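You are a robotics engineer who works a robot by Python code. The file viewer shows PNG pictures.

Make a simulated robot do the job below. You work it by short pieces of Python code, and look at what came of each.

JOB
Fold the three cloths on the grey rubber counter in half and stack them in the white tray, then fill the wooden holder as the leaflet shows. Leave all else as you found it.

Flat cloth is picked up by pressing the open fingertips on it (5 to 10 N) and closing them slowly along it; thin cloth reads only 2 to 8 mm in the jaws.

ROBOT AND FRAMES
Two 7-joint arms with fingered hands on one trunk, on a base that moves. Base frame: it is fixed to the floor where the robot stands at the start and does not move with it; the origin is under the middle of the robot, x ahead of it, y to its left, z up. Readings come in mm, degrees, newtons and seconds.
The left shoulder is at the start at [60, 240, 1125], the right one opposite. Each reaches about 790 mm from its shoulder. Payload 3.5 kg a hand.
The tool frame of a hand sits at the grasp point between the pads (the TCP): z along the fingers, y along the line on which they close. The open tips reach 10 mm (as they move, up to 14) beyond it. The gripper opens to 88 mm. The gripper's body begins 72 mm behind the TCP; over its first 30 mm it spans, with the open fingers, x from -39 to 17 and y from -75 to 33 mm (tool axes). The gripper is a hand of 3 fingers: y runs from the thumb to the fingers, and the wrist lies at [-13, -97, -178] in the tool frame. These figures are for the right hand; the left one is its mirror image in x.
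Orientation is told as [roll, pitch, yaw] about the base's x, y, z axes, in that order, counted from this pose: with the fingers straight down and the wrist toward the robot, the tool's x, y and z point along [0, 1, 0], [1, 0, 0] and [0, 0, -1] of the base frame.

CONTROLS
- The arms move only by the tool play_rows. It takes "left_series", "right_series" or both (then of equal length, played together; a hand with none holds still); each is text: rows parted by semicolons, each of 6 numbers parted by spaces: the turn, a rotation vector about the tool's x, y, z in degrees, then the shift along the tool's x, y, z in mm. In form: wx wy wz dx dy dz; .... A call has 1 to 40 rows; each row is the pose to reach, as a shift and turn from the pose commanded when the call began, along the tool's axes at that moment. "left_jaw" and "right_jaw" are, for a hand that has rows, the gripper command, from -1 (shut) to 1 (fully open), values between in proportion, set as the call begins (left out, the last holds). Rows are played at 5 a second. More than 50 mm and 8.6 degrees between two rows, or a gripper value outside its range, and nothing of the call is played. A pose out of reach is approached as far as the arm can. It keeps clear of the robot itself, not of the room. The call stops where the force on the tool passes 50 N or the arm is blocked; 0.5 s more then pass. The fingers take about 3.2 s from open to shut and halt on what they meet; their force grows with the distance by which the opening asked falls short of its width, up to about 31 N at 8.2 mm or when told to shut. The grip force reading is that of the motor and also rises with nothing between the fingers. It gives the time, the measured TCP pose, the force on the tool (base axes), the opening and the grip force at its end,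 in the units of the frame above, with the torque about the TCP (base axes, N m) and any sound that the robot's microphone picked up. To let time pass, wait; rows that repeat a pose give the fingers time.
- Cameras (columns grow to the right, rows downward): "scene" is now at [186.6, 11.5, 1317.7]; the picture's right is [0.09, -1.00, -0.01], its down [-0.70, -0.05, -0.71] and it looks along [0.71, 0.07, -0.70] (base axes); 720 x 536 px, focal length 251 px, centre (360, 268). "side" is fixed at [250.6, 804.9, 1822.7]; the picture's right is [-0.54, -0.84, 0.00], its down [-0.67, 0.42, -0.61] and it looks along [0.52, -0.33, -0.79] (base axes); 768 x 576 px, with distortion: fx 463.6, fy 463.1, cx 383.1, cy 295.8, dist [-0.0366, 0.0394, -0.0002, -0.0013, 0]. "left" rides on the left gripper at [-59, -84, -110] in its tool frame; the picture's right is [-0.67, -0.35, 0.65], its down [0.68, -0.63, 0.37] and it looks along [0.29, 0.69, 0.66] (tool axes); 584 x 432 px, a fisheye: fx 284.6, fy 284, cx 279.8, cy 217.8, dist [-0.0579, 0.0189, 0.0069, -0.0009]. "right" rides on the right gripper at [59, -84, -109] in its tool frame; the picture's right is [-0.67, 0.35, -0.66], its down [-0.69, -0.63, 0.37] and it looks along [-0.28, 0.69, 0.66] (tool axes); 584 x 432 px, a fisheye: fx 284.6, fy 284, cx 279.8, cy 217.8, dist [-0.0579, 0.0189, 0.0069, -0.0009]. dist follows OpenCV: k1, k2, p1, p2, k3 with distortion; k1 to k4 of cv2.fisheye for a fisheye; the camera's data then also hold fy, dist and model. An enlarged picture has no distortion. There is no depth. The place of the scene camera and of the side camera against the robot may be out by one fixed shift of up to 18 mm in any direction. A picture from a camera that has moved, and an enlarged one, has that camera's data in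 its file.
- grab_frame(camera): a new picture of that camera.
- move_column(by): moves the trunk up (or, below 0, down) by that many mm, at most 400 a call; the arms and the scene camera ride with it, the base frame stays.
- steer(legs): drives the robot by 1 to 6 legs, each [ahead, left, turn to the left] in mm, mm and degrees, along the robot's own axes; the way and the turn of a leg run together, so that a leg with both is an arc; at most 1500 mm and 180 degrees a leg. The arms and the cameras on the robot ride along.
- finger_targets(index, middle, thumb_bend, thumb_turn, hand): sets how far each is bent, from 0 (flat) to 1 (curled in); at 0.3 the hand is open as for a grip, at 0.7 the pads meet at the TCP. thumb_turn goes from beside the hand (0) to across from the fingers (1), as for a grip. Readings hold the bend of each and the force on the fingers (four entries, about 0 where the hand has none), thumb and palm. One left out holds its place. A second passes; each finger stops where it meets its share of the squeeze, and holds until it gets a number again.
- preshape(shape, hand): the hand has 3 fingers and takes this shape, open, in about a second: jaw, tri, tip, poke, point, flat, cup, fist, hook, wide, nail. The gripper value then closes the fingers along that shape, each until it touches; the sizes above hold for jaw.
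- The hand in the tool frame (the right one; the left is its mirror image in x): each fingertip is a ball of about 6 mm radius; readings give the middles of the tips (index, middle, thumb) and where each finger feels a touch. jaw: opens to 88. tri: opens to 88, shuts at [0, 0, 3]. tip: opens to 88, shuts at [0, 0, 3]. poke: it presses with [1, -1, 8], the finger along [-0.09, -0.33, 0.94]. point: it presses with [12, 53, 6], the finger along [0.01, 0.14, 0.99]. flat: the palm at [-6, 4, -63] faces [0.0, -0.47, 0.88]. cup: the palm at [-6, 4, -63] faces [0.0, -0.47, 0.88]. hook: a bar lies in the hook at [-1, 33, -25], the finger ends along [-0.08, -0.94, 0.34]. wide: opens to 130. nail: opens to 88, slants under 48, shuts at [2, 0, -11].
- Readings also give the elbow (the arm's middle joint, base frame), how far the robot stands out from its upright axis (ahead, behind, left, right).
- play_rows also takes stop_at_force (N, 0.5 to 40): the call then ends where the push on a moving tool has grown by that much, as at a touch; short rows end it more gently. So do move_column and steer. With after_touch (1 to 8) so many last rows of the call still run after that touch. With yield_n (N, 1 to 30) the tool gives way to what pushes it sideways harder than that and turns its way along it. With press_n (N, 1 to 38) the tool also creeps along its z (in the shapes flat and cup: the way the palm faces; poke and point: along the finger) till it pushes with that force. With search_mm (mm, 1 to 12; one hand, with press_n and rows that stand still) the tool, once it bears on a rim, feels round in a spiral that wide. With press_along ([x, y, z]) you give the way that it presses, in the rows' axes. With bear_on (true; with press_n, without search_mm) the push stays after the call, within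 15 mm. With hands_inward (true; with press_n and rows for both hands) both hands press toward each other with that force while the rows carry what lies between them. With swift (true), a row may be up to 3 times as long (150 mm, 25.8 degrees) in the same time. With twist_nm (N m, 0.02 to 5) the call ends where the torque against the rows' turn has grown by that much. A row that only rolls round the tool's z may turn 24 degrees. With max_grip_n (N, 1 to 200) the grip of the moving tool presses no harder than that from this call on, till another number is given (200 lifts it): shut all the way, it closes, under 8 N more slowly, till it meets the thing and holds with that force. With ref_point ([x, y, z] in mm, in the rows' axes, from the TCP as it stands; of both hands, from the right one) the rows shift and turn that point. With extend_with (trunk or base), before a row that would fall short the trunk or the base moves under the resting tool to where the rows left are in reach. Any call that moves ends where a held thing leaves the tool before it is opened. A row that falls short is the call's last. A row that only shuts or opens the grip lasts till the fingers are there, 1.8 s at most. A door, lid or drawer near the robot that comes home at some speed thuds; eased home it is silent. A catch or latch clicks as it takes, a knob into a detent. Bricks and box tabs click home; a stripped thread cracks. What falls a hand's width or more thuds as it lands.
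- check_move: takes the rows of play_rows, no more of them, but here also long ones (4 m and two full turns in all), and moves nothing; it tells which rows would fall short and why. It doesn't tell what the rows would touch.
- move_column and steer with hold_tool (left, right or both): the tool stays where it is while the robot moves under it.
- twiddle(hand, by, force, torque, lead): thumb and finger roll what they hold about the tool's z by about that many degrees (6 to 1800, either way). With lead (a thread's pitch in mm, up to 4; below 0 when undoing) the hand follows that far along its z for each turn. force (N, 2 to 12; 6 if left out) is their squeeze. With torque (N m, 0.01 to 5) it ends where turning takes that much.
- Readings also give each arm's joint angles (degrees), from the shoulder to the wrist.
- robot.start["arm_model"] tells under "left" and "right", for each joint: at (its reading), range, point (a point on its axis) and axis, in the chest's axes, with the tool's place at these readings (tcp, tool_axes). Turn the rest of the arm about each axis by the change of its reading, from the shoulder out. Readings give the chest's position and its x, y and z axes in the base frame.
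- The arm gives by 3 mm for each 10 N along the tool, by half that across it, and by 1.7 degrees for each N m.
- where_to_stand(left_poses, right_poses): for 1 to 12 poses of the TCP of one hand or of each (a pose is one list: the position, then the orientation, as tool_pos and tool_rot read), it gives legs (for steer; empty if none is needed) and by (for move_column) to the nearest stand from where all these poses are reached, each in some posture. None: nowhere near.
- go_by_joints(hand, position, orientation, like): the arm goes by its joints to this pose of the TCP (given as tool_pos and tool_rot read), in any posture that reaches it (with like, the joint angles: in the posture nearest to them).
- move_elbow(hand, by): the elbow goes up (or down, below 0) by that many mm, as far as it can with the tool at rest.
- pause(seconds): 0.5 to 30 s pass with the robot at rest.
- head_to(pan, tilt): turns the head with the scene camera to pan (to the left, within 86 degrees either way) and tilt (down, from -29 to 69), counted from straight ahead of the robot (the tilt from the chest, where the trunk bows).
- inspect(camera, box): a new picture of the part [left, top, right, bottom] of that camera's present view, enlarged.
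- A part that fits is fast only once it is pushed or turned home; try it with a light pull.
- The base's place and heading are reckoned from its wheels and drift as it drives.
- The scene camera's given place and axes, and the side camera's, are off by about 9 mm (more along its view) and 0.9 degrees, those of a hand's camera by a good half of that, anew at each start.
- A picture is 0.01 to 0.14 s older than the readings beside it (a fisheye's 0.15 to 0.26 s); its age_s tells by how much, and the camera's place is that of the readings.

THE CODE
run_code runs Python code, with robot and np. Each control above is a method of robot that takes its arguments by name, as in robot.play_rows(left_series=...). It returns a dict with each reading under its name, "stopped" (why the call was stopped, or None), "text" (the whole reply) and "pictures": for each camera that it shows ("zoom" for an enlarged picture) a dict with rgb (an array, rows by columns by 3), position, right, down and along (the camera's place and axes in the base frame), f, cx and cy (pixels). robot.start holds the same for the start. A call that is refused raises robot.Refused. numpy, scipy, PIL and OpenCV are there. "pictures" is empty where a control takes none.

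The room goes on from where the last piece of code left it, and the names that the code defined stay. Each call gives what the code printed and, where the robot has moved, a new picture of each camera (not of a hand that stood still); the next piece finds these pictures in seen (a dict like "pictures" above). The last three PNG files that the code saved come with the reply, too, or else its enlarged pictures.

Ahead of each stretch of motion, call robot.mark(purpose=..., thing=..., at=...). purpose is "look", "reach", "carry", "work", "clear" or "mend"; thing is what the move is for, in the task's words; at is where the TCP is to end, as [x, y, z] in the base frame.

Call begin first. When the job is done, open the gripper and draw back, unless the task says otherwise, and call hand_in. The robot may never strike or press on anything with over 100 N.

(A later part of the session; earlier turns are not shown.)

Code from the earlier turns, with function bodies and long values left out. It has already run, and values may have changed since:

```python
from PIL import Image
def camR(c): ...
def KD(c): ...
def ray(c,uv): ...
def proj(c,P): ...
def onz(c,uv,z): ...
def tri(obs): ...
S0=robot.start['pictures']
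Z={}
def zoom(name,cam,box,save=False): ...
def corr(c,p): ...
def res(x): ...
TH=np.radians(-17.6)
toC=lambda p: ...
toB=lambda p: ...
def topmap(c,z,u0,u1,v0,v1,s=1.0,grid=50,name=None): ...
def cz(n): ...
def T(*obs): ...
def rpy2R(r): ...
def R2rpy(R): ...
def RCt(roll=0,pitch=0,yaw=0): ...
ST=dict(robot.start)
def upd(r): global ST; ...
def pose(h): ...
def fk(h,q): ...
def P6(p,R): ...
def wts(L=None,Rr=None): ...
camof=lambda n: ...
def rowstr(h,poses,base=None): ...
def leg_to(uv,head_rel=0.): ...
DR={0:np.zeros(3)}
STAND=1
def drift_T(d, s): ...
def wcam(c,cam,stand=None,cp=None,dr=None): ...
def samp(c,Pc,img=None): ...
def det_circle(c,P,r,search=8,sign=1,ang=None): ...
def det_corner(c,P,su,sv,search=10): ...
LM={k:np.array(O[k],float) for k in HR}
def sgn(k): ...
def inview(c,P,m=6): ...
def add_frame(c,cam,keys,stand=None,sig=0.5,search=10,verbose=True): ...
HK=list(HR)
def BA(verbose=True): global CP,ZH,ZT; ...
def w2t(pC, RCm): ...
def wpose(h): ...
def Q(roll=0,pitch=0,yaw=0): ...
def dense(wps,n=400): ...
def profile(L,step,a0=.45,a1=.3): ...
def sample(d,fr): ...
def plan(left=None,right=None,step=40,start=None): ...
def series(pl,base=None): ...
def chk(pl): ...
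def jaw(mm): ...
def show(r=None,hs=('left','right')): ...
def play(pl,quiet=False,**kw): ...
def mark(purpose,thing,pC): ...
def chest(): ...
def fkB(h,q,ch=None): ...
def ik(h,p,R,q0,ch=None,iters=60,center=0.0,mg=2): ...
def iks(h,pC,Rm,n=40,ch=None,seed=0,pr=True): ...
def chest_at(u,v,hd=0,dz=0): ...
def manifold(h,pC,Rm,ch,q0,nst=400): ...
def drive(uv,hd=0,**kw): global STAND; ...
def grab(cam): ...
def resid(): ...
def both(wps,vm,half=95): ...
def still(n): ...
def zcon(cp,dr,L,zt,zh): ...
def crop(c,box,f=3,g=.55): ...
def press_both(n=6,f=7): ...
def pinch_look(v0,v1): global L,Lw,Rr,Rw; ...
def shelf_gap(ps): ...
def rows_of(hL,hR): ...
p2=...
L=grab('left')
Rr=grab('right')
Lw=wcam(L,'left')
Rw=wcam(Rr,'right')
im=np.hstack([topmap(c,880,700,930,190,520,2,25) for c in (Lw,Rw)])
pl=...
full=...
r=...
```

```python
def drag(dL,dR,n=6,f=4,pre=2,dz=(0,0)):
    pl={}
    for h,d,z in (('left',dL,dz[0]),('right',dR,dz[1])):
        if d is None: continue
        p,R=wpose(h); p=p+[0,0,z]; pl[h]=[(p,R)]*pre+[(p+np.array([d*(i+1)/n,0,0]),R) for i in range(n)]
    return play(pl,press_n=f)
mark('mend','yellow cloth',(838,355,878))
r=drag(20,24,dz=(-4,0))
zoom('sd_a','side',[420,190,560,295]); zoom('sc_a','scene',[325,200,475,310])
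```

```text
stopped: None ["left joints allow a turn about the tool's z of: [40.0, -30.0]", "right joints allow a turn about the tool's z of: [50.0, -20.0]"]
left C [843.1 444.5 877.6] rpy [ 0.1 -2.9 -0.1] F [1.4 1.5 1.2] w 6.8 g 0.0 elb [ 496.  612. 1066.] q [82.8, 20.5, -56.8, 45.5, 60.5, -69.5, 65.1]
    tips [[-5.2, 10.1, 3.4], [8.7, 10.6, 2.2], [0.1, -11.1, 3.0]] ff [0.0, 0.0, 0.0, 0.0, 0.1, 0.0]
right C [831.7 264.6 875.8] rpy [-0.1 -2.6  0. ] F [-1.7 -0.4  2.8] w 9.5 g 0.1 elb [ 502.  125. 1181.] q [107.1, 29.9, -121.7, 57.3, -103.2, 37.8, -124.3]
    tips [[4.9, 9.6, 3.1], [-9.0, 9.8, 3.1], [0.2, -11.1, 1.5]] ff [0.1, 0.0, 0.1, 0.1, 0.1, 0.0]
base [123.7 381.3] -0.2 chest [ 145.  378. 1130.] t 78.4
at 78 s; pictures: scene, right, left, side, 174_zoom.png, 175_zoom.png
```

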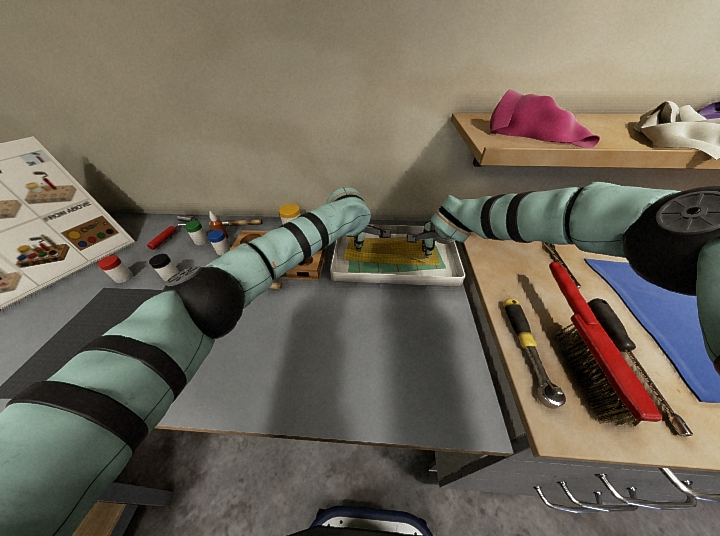

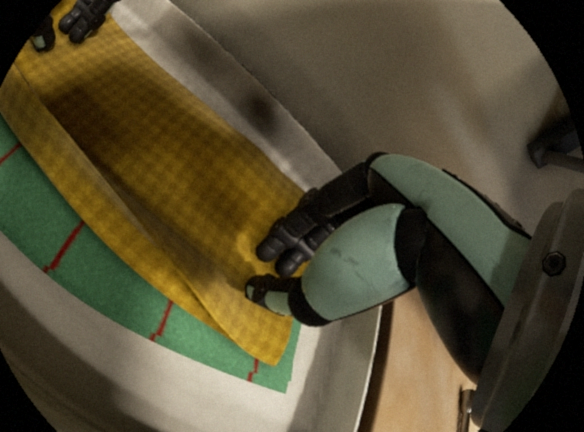

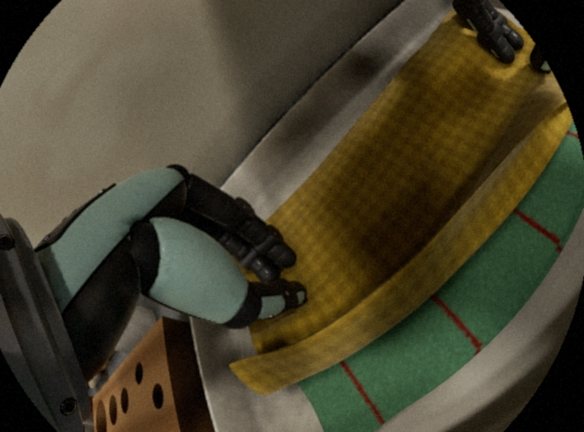

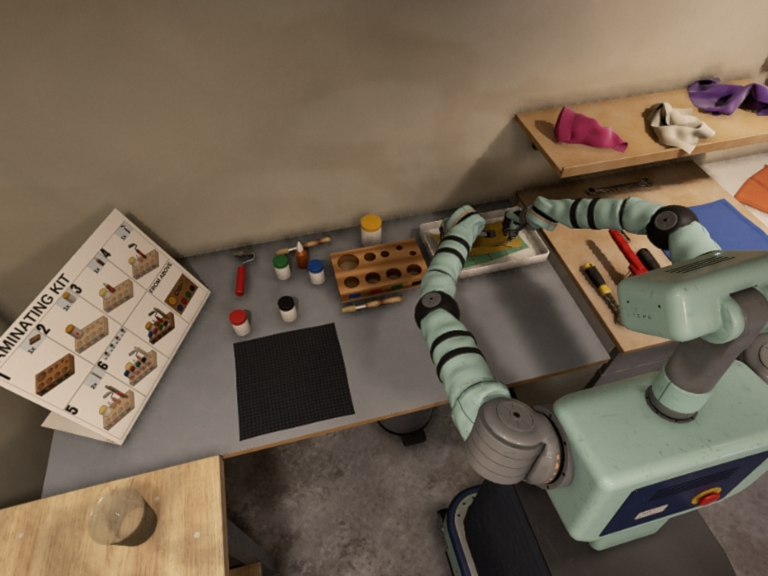

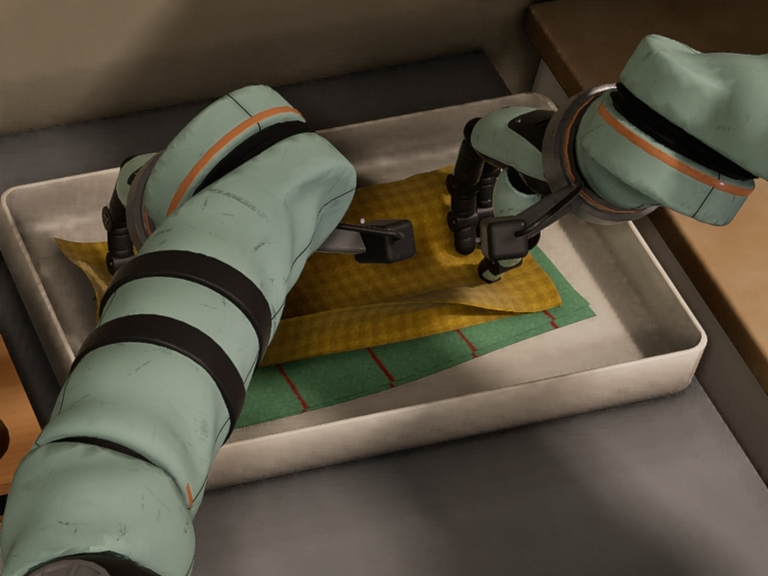

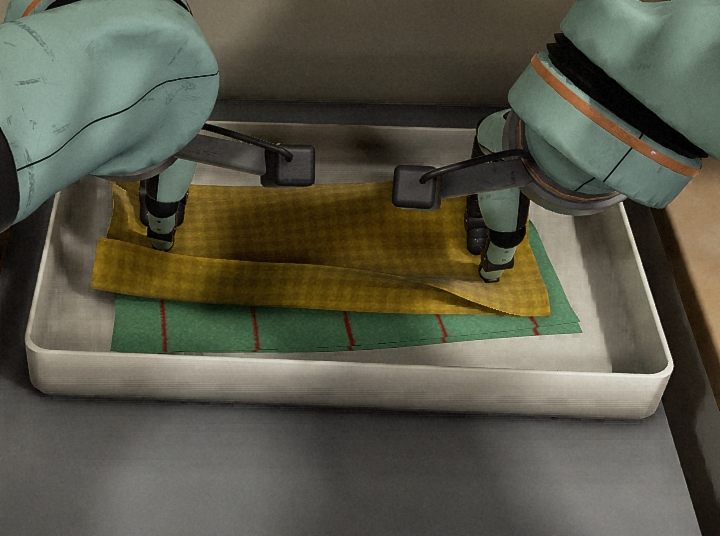

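```python
p,R=wpose('left')
pl={'left':[(p+[0,0,0.3],Q(0,1,0)),(p+[0,0,0.3],Q(0,5,0)),(p+[0,0,-0.3],Q(0,6,0)),(p+[0,0,-1.0],Q(0,6,0))]}
r=chk(pl)
mark('mend','yellow cloth',p)
r=play(pl)
r=upd(robot.finger_targets(thumb_bend=0.25,hand='left')); show(r,['left']); print(ST['left_bend'])
zoom('sd_a','side',[420,190,560,295]); zoom('sc_a','scene',[325,200,475,310])
```

```text
CHECK 4 rows: every row is in reach
stopped: None ["left joints allow a turn about the tool's z of: [10.0, 0.0]"]
left C [844.4 443.5 876.5] rpy [-0.1  5.7  0. ] F [1.3 0.8 3.3] w 6.8 g 0.1 elb [ 491.  531. 1104.] q [92.1, 7.1, -48.6, 11.4, 68.0, -65.6, 42.9]
    tips [[-5.2, 10.1, 3.4], [8.7, 10.6, 2.2], [0.1, -11.1, 3.0]] ff [0.0, 0.0, 0.0, 0.1, 0.1, 0.0]
base [123.7 381.3] -0.2 chest [ 144.  377. 1132.] t 79.7
stopped: None []
left C [844.6 443.5 876.6] rpy [-0.   5.7  0.1] F [1.3 0.9 2.7] w 48.6 g 0.0 elb [ 491.  531. 1104.] q [92.1, 7.2, -48.7, 11.5, 68.0, -65.6, 43.0]
    tips [[-5.2, 10.1, 3.4], [8.7, 10.6, 2.2], [5.8, -53.4, -1.3]] ff [0.1, 0.0, 0.1, 0.0, 0.1, 0.1]
base [123.7 381.3] -0.2 chest [ 144.  377. 1132.] t 81.0
[0.67, 0.66, 0.36, 1.0]
at 81 s; pictures: scene, left, side, 180_zoom.png, 181_zoom.png
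```

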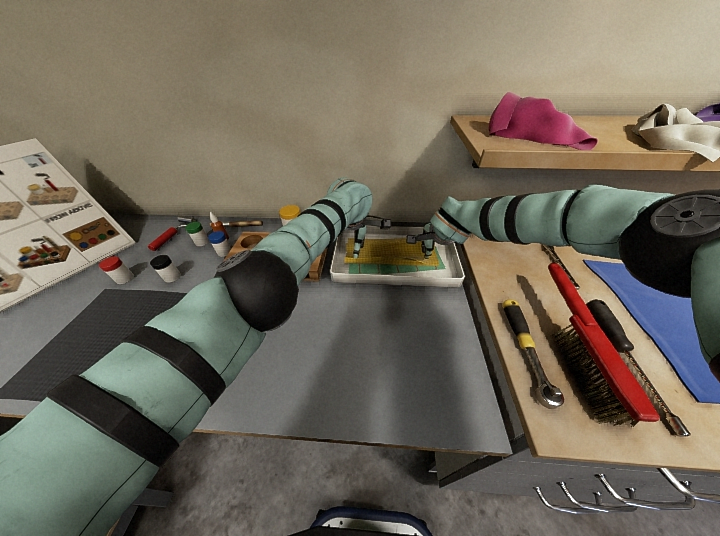

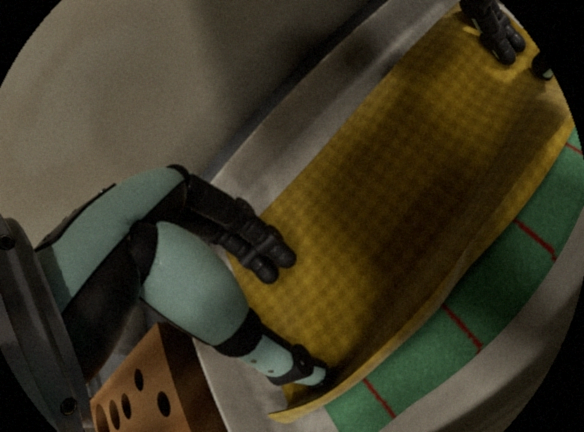

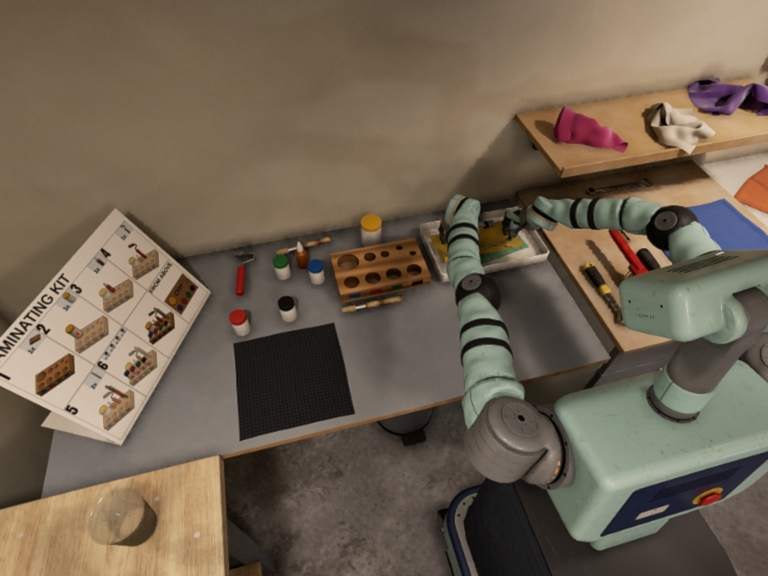

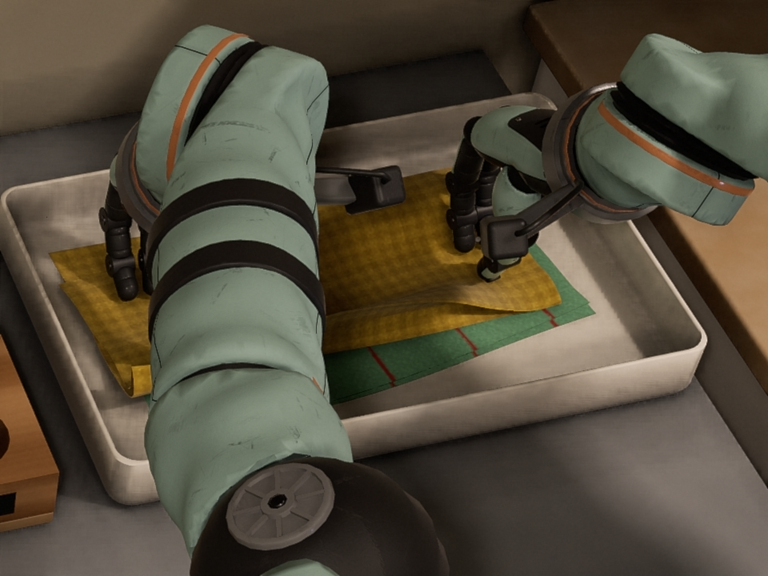

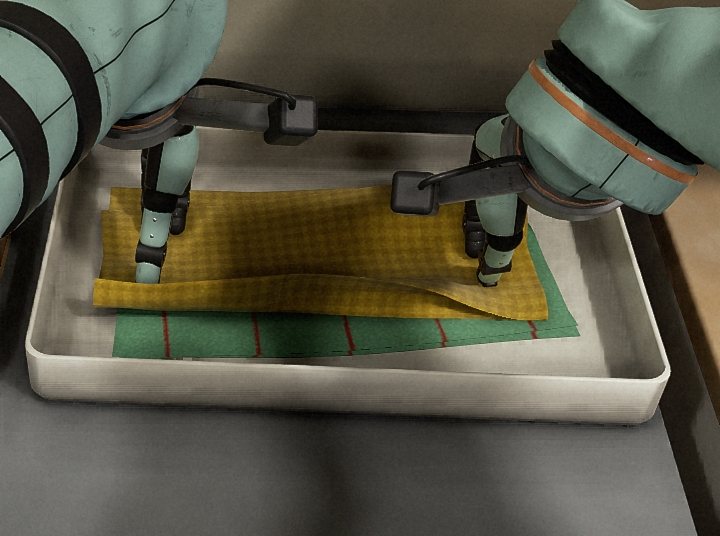

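```python
r=upd(robot.finger_targets(thumb_bend=0.08,hand='left')); show(r,['left']); print(ST['left_bend'])
zoom('sc_a','scene',[325,200,475,310]); Image.fromarray(Z['sc_a']['rgb']).save('a.png')
pl=plan(left=[((838,444,900),Q(0,3,0)),((812,448,945),Q(0,-2,0)),((745,470,975),Q(0,-3,0))],right=[((830,264,900),Q(0,-3,0)),((805,266,945),Q(0,-5,0)),((740,282,975),Q(0,-3,0))],step=25)
mark('clear','yellow cloth',(742,375,975))
r=play(pl)
zoom('sc_a','scene',[325,200,475,310]); Image.fromarray(Z['sc_a']['rgb']).save('b.png')
L=grab('left');Rr=grab('right'); Lw=wcam(L,'left');Rw=wcam(Rr,'right')
im=np.hstack([topmap(c,878,700,930,190,520,2,25) for c in (Lw,Rw)]); Image.fromarray(np.clip((im/255.)**.6*255,0,255).astype(np.uint8)).save('m.png')
```

```text
stopped: None []
left C [844.6 443.5 876.5] rpy [-0.   5.7  0.1] F [1.2 0.9 2.9] w 58.6 g 0.0 elb [ 491.  531. 1104.] q [92.1, 7.2, -48.7, 11.5, 68.0, -65.6, 43.0]
    tips [[-5.2, 10.1, 3.4], [8.7, 10.6, 2.2], [7.0, -62.5, -4.5]] ff [0.0, 0.1, 0.0, 0.1, 0.1, 0.0]
base [123.7 381.3] -0.2 chest [ 144.  377. 1132.] t 82.1
[0.67, 0.66, 0.0, 1.0]
stopped: stopped in row 3 (left hand): the held thing left the tool; the commanded pose is now the measured one ["left joints allow a turn about the tool's z of: [40.0, -30.0]", "right joints allow a turn about the tool's z of: [50.0, -20.0]", 'stopped in row 3 (left hand): the held thing left the tool; the commanded pose is now the measured one']
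left C [830.9 445.6 913.9] rpy [-0.1  2.   0.1] F [0.2 0.3 1.1] w 58.9 g 0.1 elb [ 500.  618. 1085.] q [85.2, 22.3, -53.3, 48.6, 68.6, -80.4, 65.8]
    tips [[-5.2, 10.1, 3.4], [8.7, 10.6, 2.2], [7.0, -62.5, -4.5]] ff [0.0, 0.0, 0.0, 0.1, 0.0, 0.1]
right C [825.3 264.2 911.1] rpy [ 0.1 -3.4 -0.1] F [ 1.3 -0.3 -0.6] w 8.4 g 0.1 elb [ 495.  115. 1214.] q [112.3, 33.5, -122.5, 64.3, -105.1, 39.3, -121.2]
    tips [[5.4, 10.0, 3.0], [-9.0, 9.8, 3.1], [0.3, -11.1, 2.9]] ff [0.1, 0.1, 0.0, 0.0, 0.0, 0.1]
base [123.6 381.2] -0.2 chest [ 146.  377. 1130.] t 83.2
at 83 s; pictures: scene, right, left, side, a.png, b.png, m.png
```

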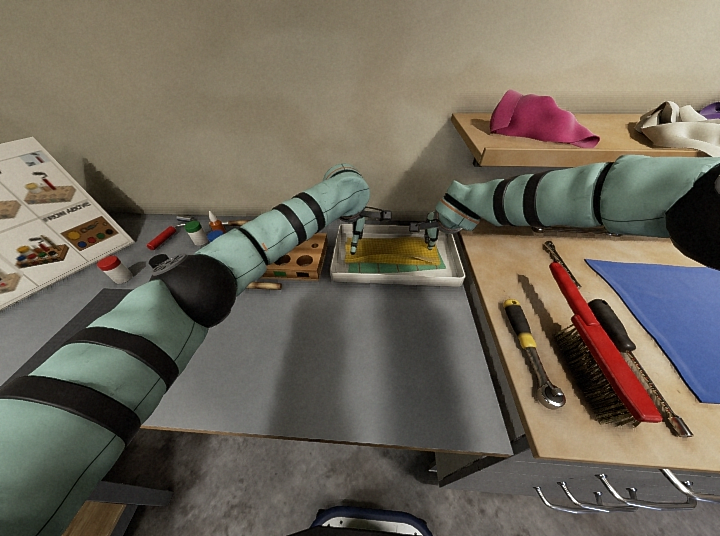

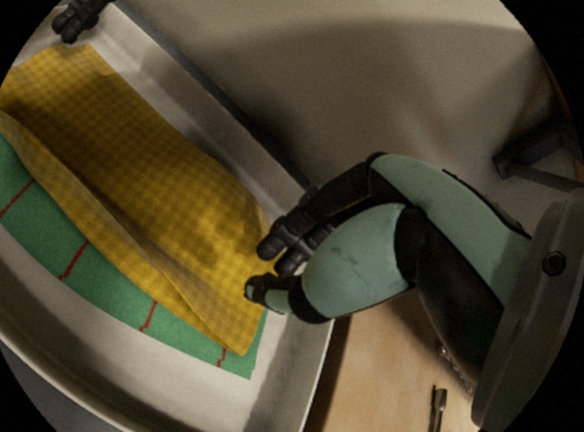

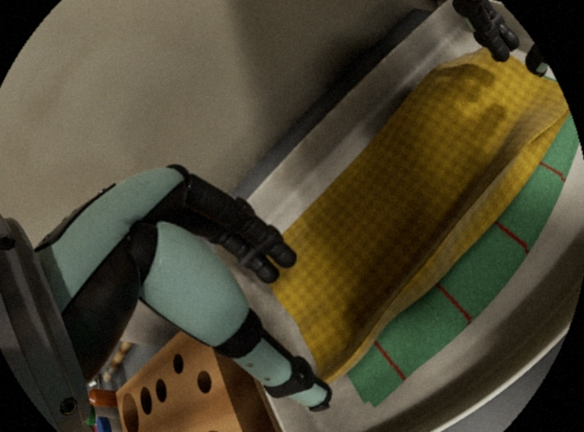

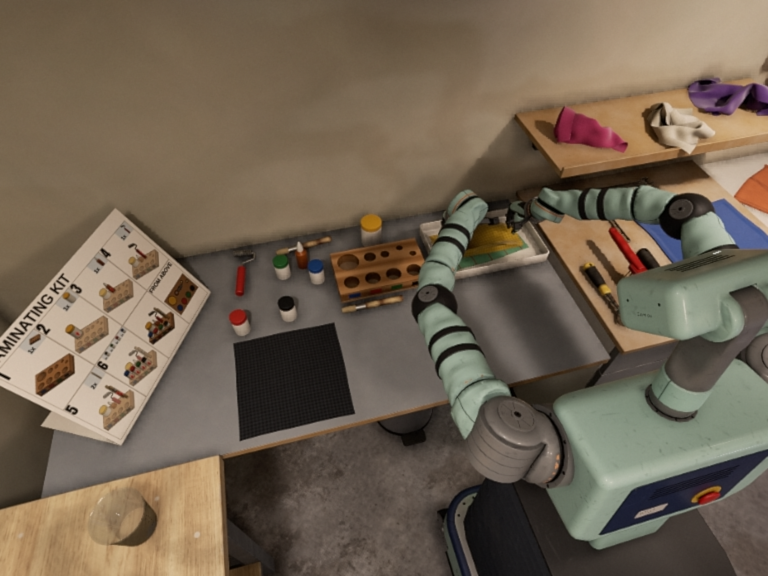

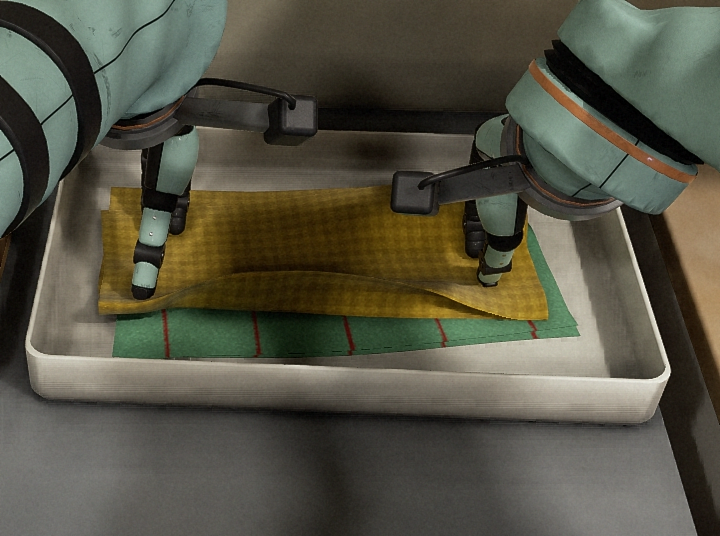

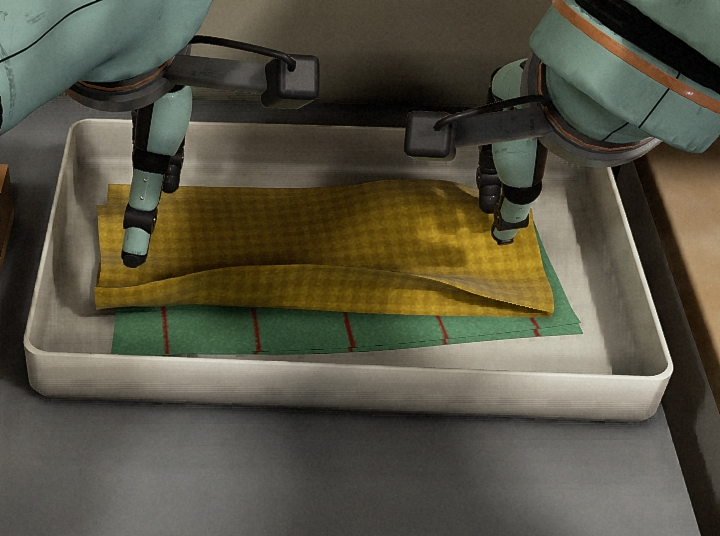

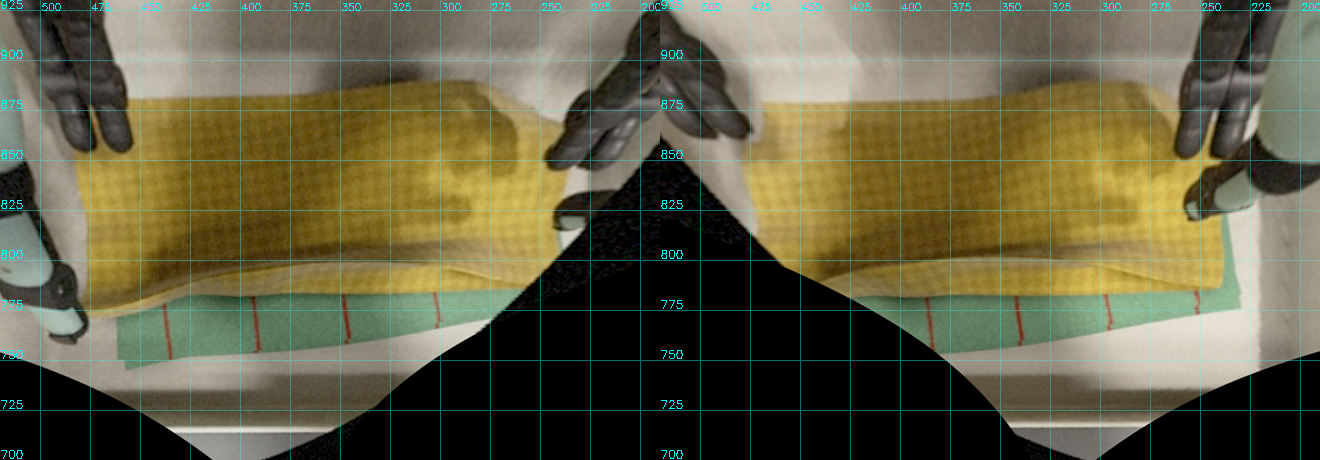

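```python
zoom('a','scene',[338,228,398,273]); zoom('b','scene',[392,228,452,273])
Image.fromarray(np.hstack([Z['a']['rgb'],Z['b']['rgb']])).save('a.png')
zoom('c','side',[468,212,538,264]); Image.fromarray(Z['c']['rgb']).save('c.png')
zoom('d','right',[60,130,290,380]); Image.fromarray(np.clip((Z['d']['rgb']/255.)**.7*255,0,255).astype(np.uint8)).save('d.png')
```

```text
at 83 s; pictures: a.png, c.png, d.png
```

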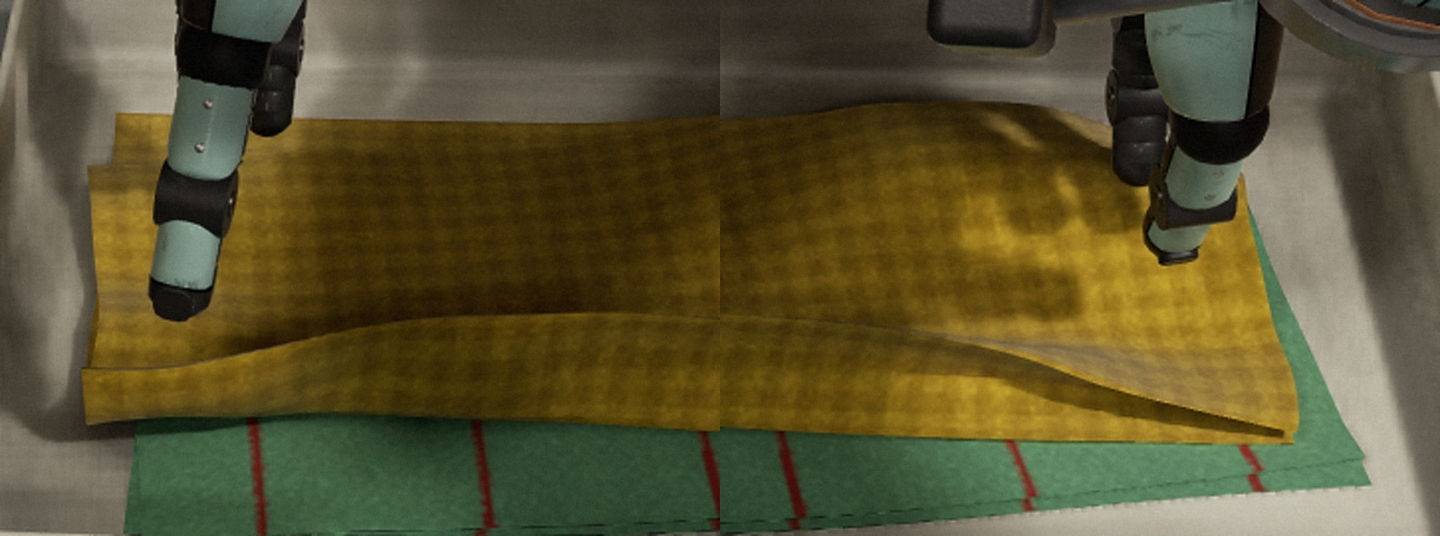

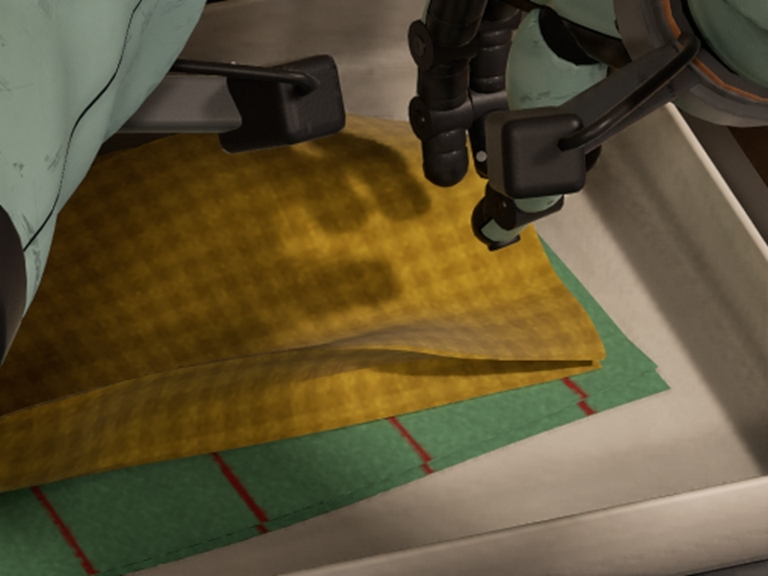

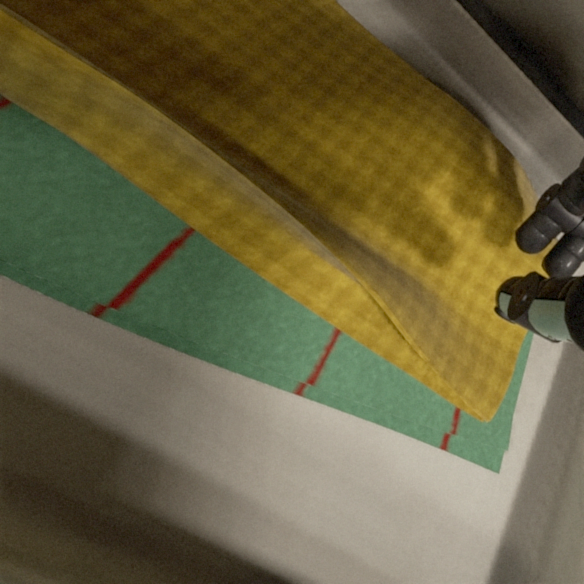

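```python
ks=('b_fl','b_nl','b_fr','b_nr'); ub=np.mean([LM[k][0] for k in ks])+1; vb=np.mean([LM[k][1] for k in ks]); print(ub,vb,[LM[k].round(1) for k in ks])
sdw=wcam(S0['side'],'side')
print('glass base',toC(onz(sdw,(133,522),902)),'rim',[toC(onz(sdw,(117,517),z)).round(0) for z in (960,1000,1040)])
scw=wcam(S0['scene'],'scene',0)
for nm,a,b in [('leaf bottom right',(211,293),(189,180)),('leaf top right',(116,208),(144,97)),('leaf bottom left',(121,445),(56,216))]: P,e=tri([(sdw,a),(scw,b)]); print(nm,toC(P).round(0),e)
up=ub-5; dv=215
pl=plan(left=[((815,452,945),Q(0,-2,0)),((730,540,965),Q(0,-2,0)),((600,720,955),Q()),((up+10,vb+95-dv,930),Q())],right=[((810,268,945),Q(0,-4,0)),((728,352,965),Q(0,-3,0)),((600,530,955),Q()),((up+10,vb-95-dv,930),Q())])
r=chk(pl)
if 'every row' in r['text']:
    mark('reach','black cloth',(up,vb,872))
    r=play(pl,left_jaw=jaw(39),right_jaw=jaw(39))
    zoom('sd_a','side',[420,195,560,300]); zoom('c','side',[425,215,475,280])
```

```text
542.5322282201369 933.8730425353451 [array([ 667.1, 1059.1,  862.5]), array([ 416.4, 1059.1,  862.5]), array([666.3, 808.7, 862.5]), array([416.3, 808.6, 862.5])]
glass base [ 291.73 1250.74  902.  ] rim [array([ 288., 1253.,  960.]), array([ 275., 1234., 1000.]), array([ 261., 1215., 1040.])]
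leaf bottom right [ 837. 1108.  863.] [2.8, 2.8]
leaf top right [ 909. 1239. 1129.] [0.7, 0.7]
leaf bottom left [ 468. 1304.  864.] [0.6, 0.6]
CHECK 15 rows: right hand would fall short: row 14, 15 (row 14: the arm would meet the robot's body; short by 24.0 mm and 0.0 degrees; no clear posture reaches the last pose from here; it does with the base 0.0 mm ahead and 100.0 to the left and the trunk moved by -150.0; with extend_with the robot looks for a place from which the rows are in reach)
at 83 s; pictures: scene, side
```

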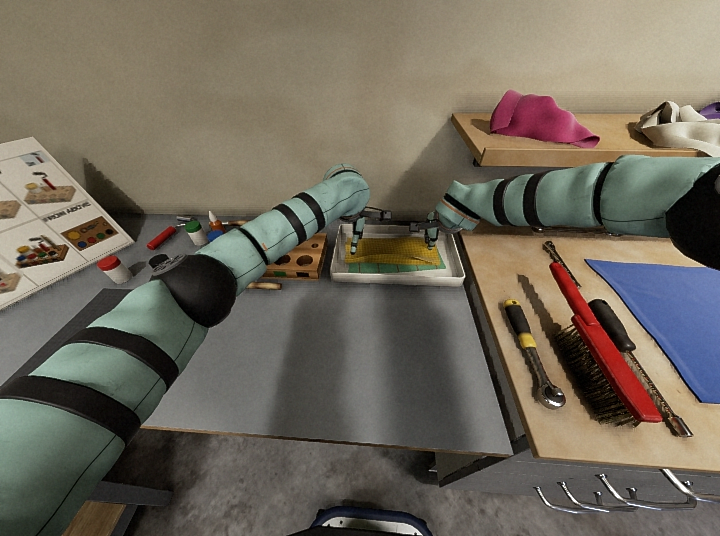

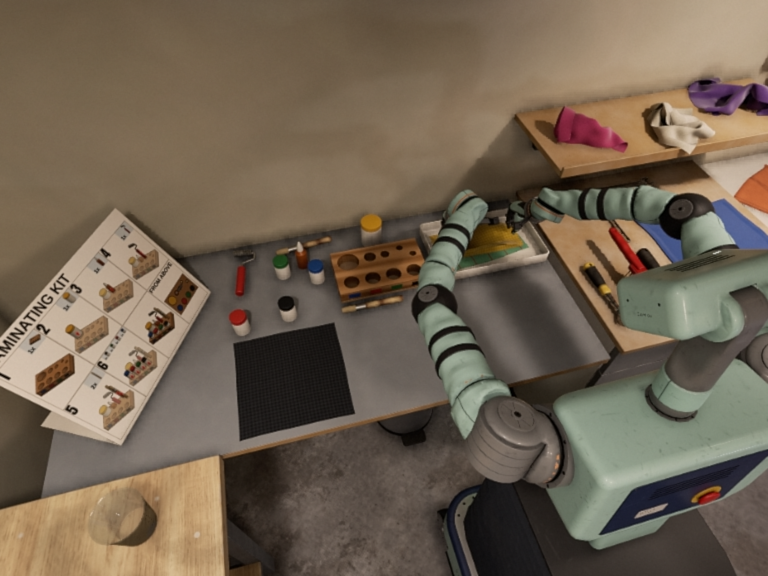

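```python
dv=290; du=15
pl=plan(left=[((815,452,945),Q(0,-2,0)),((730,530,965),Q(0,-2,0)),((610,680,950),Q()),((up+du,vb+95-dv,925),Q())],right=[((810,268,945),Q(0,-4,0)),((728,342,965),Q(0,-3,0)),((610,490,950),Q()),((up+du,vb-95-dv,925),Q())])
r=chk({h:ps+[(ps[-1][0]-[0,0,56],ps[-1][1])] for h,ps in pl.items()})
if 'every row' in r['text']:
    mark('reach','black cloth',(up,vb,872))
    r=play(pl,left_jaw=jaw(39),right_jaw=jaw(39))
    zoom('sd_a','side',[420,195,560,300]); zoom('c','side',[425,215,475,280])
```

```text
CHECK 14 rows: every row is in reach
stopped: None ["left joints allow a turn about the tool's z of: [20.0, -60.0]", "right joints allow a turn about the tool's z of: [0.0, -70.0]"]
left C [551.3 739.5 924.6] rpy [-0.1 -0.2  0.1] F [ 2.1 -0.6  0.1] w 38.9 g 0.1 elb [ 235.  906. 1201.] q [26.5, 106.0, -29.7, 130.6, 73.9, -53.2, 74.4]
    tips [[-5.3, 25.9, 2.9], [8.2, 25.3, 3.3], [0.3, -25.9, 3.4]] ff [0.0, 0.1, 0.0, 0.0, 0.0, 0.0]
right C [550.6 548.9 924. ] rpy [-0.2 -0.4  0.1] F [-0.5 -2.4 -1.6] w 38.6 g 0.1 elb [ 461.  277. 1232.] q [123.4, 5.3, -99.2, 87.0, -131.2, 85.4, -90.8]
    tips [[5.0, 25.8, 3.3], [-9.5, 24.9, 3.2], [0.2, -26.8, 2.6]] ff [0.0, 0.0, 0.0, 0.1, 0.0, 0.1]
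base [123.7 381.3] -0.2 chest [ 144.  380. 1130.] t 87.3
at 87 s; pictures: scene, right, left, side, 198_zoom.png, 199_zoom.png
```

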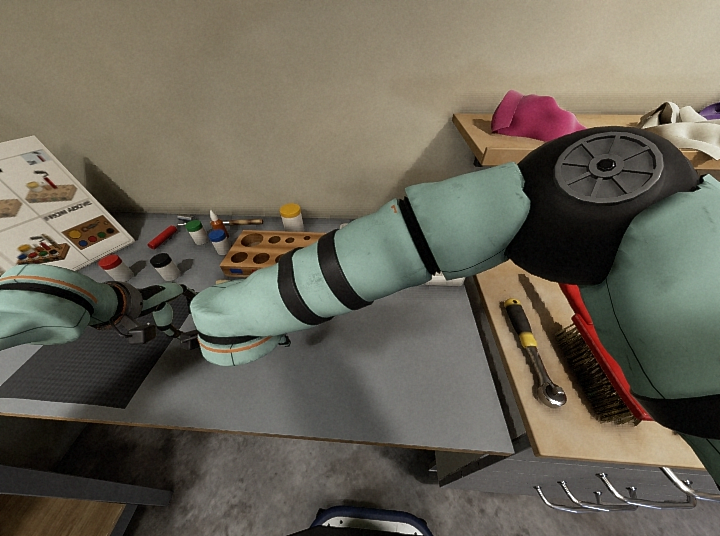

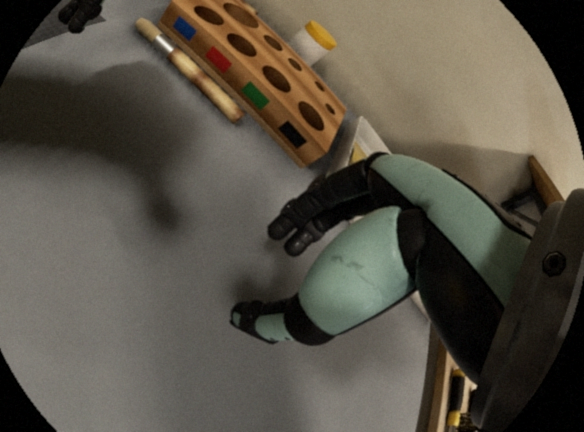

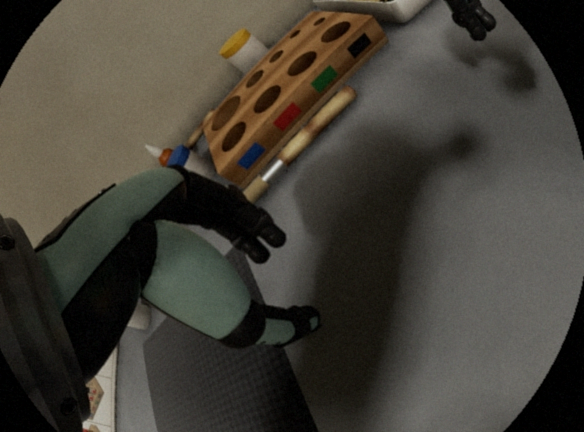

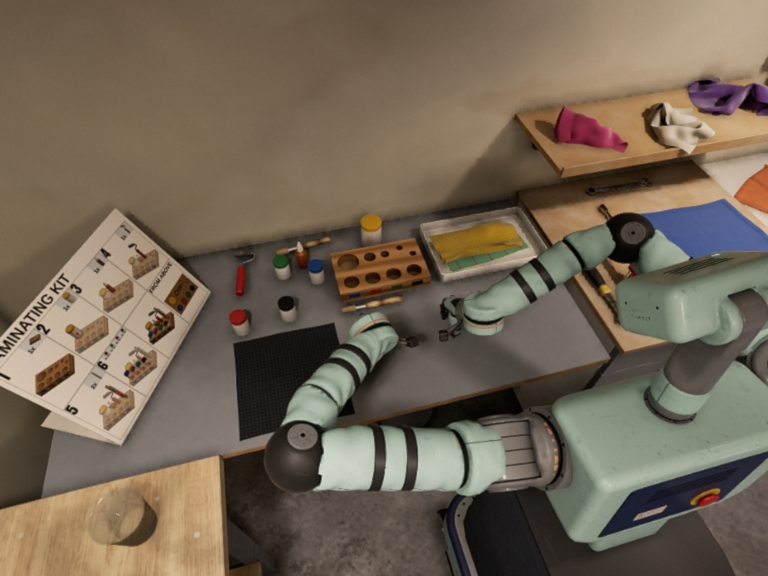

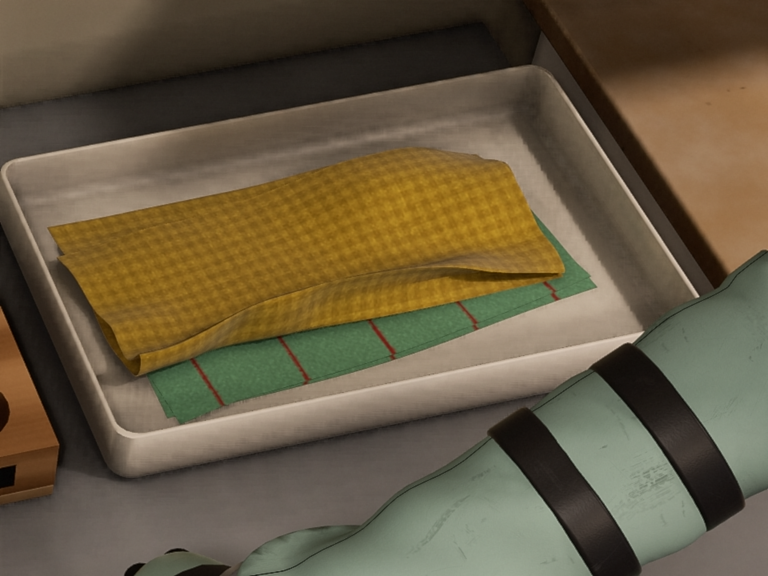

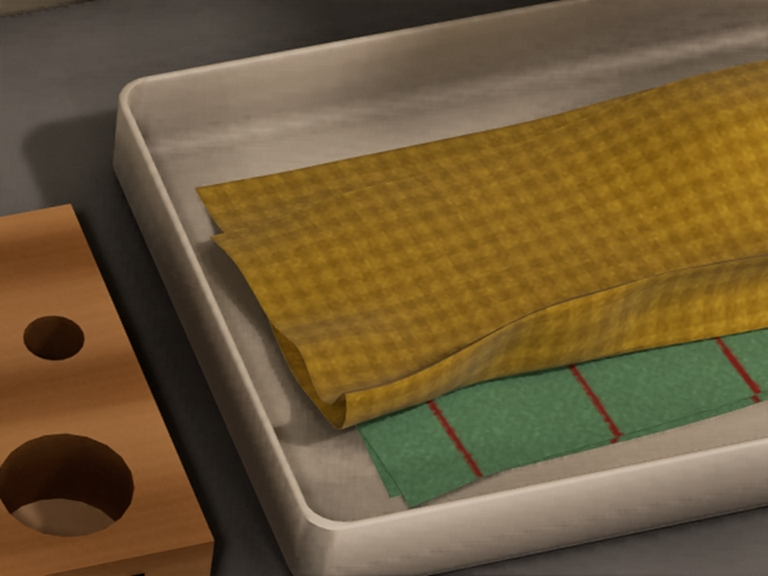

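```python
def base_uv():
    x,y,hd=ST['robot x, y, heading']; R,t=drift_T(DR[STAND],STAND); return toC(R@np.array([x,y,0])+t)[:2], hd-np.degrees(TH)+DR[STAND][2]
b,hd=base_uv(); print(b,hd)
r=drive((b[0]-13,b[1]+290),hd); show(r)
```

```text
[120.08 379.88] 0.04223834455459452
leg [-12.8 290.   -0. ]
stopped: None []
left C [ 535.1 1036.2  924.4] rpy [-0.2 -0.2  0.3] F [ 0.6 -1.  -0.5] w 38.9 g 0.1 elb [ 219. 1202. 1201.] q [26.4, 105.8, -29.7, 130.6, 73.8, -53.3, 74.5]
    tips [[-5.3, 25.9, 2.9], [8.2, 25.3, 3.3], [0.3, -25.9, 3.4]] ff [0.0, 0.0, 0.0, 0.0, 0.0, 0.0]
right C [535.4 845.7 923.8] rpy [-0.3 -0.4  0.2] F [ 1.  -1.8 -1.6] w 38.6 g 0.0 elb [ 460.  561. 1205.] q [116.9, 6.0, -93.2, 86.9, -140.7, 93.9, -96.6]
    tips [[5.0, 25.8, 3.3], [-9.5, 24.9, 3.2], [0.2, -26.8, 2.6]] ff [0.1, 0.1, 0.0, 0.0, 0.0, 0.0]
base [108.2 672.5] -0.1 chest [ 130.  676. 1130.] t 90.5
at 91 s; pictures: scene, right, left, side
```

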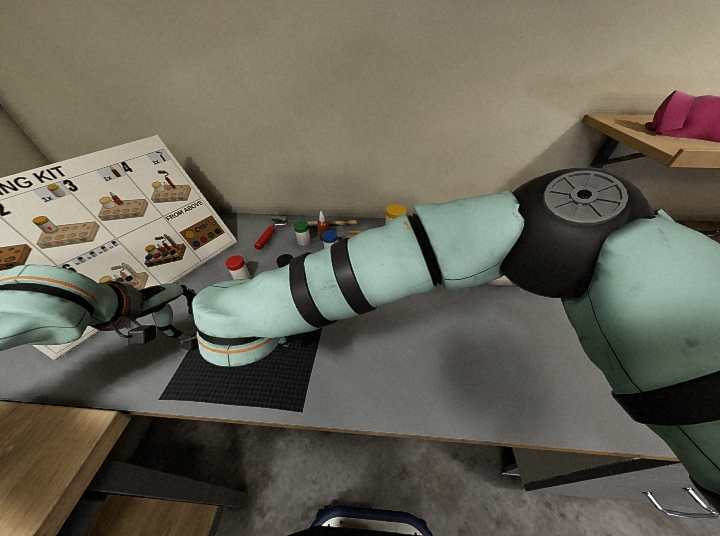

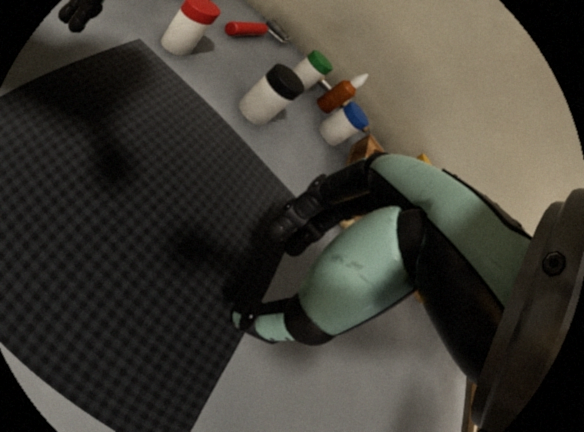

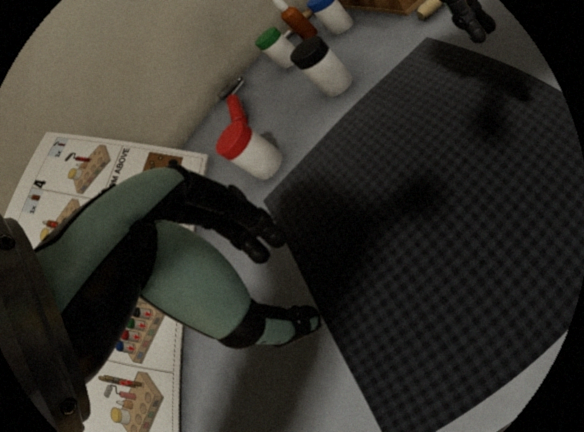

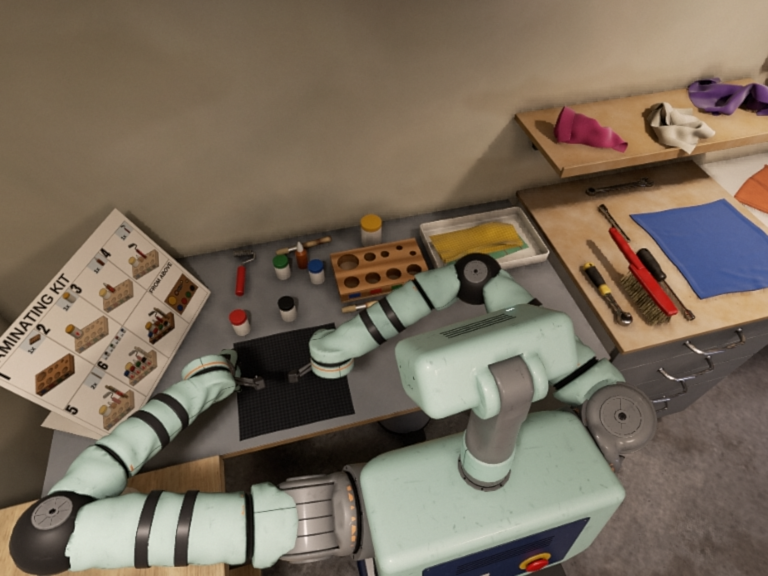

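```python
CK=['b_fr','b_fl','b_nl','b_nr']
def reloc(cams=('scene','left','right'),keys=None,search=10,ba=True):
    global PF
    PF={k:grab(k) for k in cams}
    for k in cams: add_frame(PF[k],k,keys or HK+CK,None,.3 if k=='scene' else .5,search)
    if ba: BA()
upd(robot.pause(seconds=0.5))
reloc()
im=np.hstack([topmap(wcam(PF[c],c),862,400,700,780,1090,1.5,25) for c in ('scene','left','right')]); Image.fromarray(np.clip((im/255.)**.6*255,0,255).astype(np.uint8)).save('m.png')
show()
```

```text
scene [('b_nl', [1.7, -1.5]), ('b_nr', [0.7, -0.1])]
left [('b_fr', [0.4, -0.8]), ('b_fl', [0.4, 0.2])]
right [('b_fl', [-0.3, -2.2])]
rms 0.42 ZT 862.5 ZH 900.1 [0.96 1.11]
[[-14.27  -4.73   5.54  -0.01   0.69   0.49]
 [ -4.95   1.37  -2.17   0.03  -0.5   -0.31]
 [  1.45   2.5    0.91  -0.02  -0.23  -0.13]
 [  0.75   2.02   2.88  -0.35  -0.23   0.26]]
[2.02 2.23 1.87 0.19 0.18 0.13 2.   2.18 1.96 0.17 0.18 0.16]
{1: array([-3.57,  0.21,  0.21]), 2: array([-3.88, -0.51,  0.25]), 3: array([-5.65, -0.56,  0.37])}
left C [ 534.2 1034.8  925. ] rpy [-0.2 -0.2  0.5] F [ 1.1 -0.4 -1.2] w 38.9 g 0.1 elb [ 220. 1201. 1201.] q [26.5, 105.8, -29.7, 130.6, 73.8, -53.3, 74.5]
    tips [[-5.3, 25.9, 2.9], [8.2, 25.3, 3.3], [0.3, -25.9, 3.4]] ff [0.0, 0.1, 0.0, 0.0, 0.0, 0.0]
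right C [534.8 844.4 923.9] rpy [-0.2 -0.4  0.4] F [ 2.  -1.3 -1.5] w 38.6 g 0.0 elb [ 460.  561. 1205.] q [116.8, 6.0, -93.2, 86.9, -140.7, 93.9, -96.6]
    tips [[5.0, 25.8, 3.3], [-9.5, 24.9, 3.2], [0.2, -26.8, 2.6]] ff [0.0, 0.0, 0.1, 0.1, 0.0, 0.0]
base [108.3 672.4] -0.2 chest [ 130.  674. 1130.] t 91.0
at 91 s; pictures: scene, side, m.png
```

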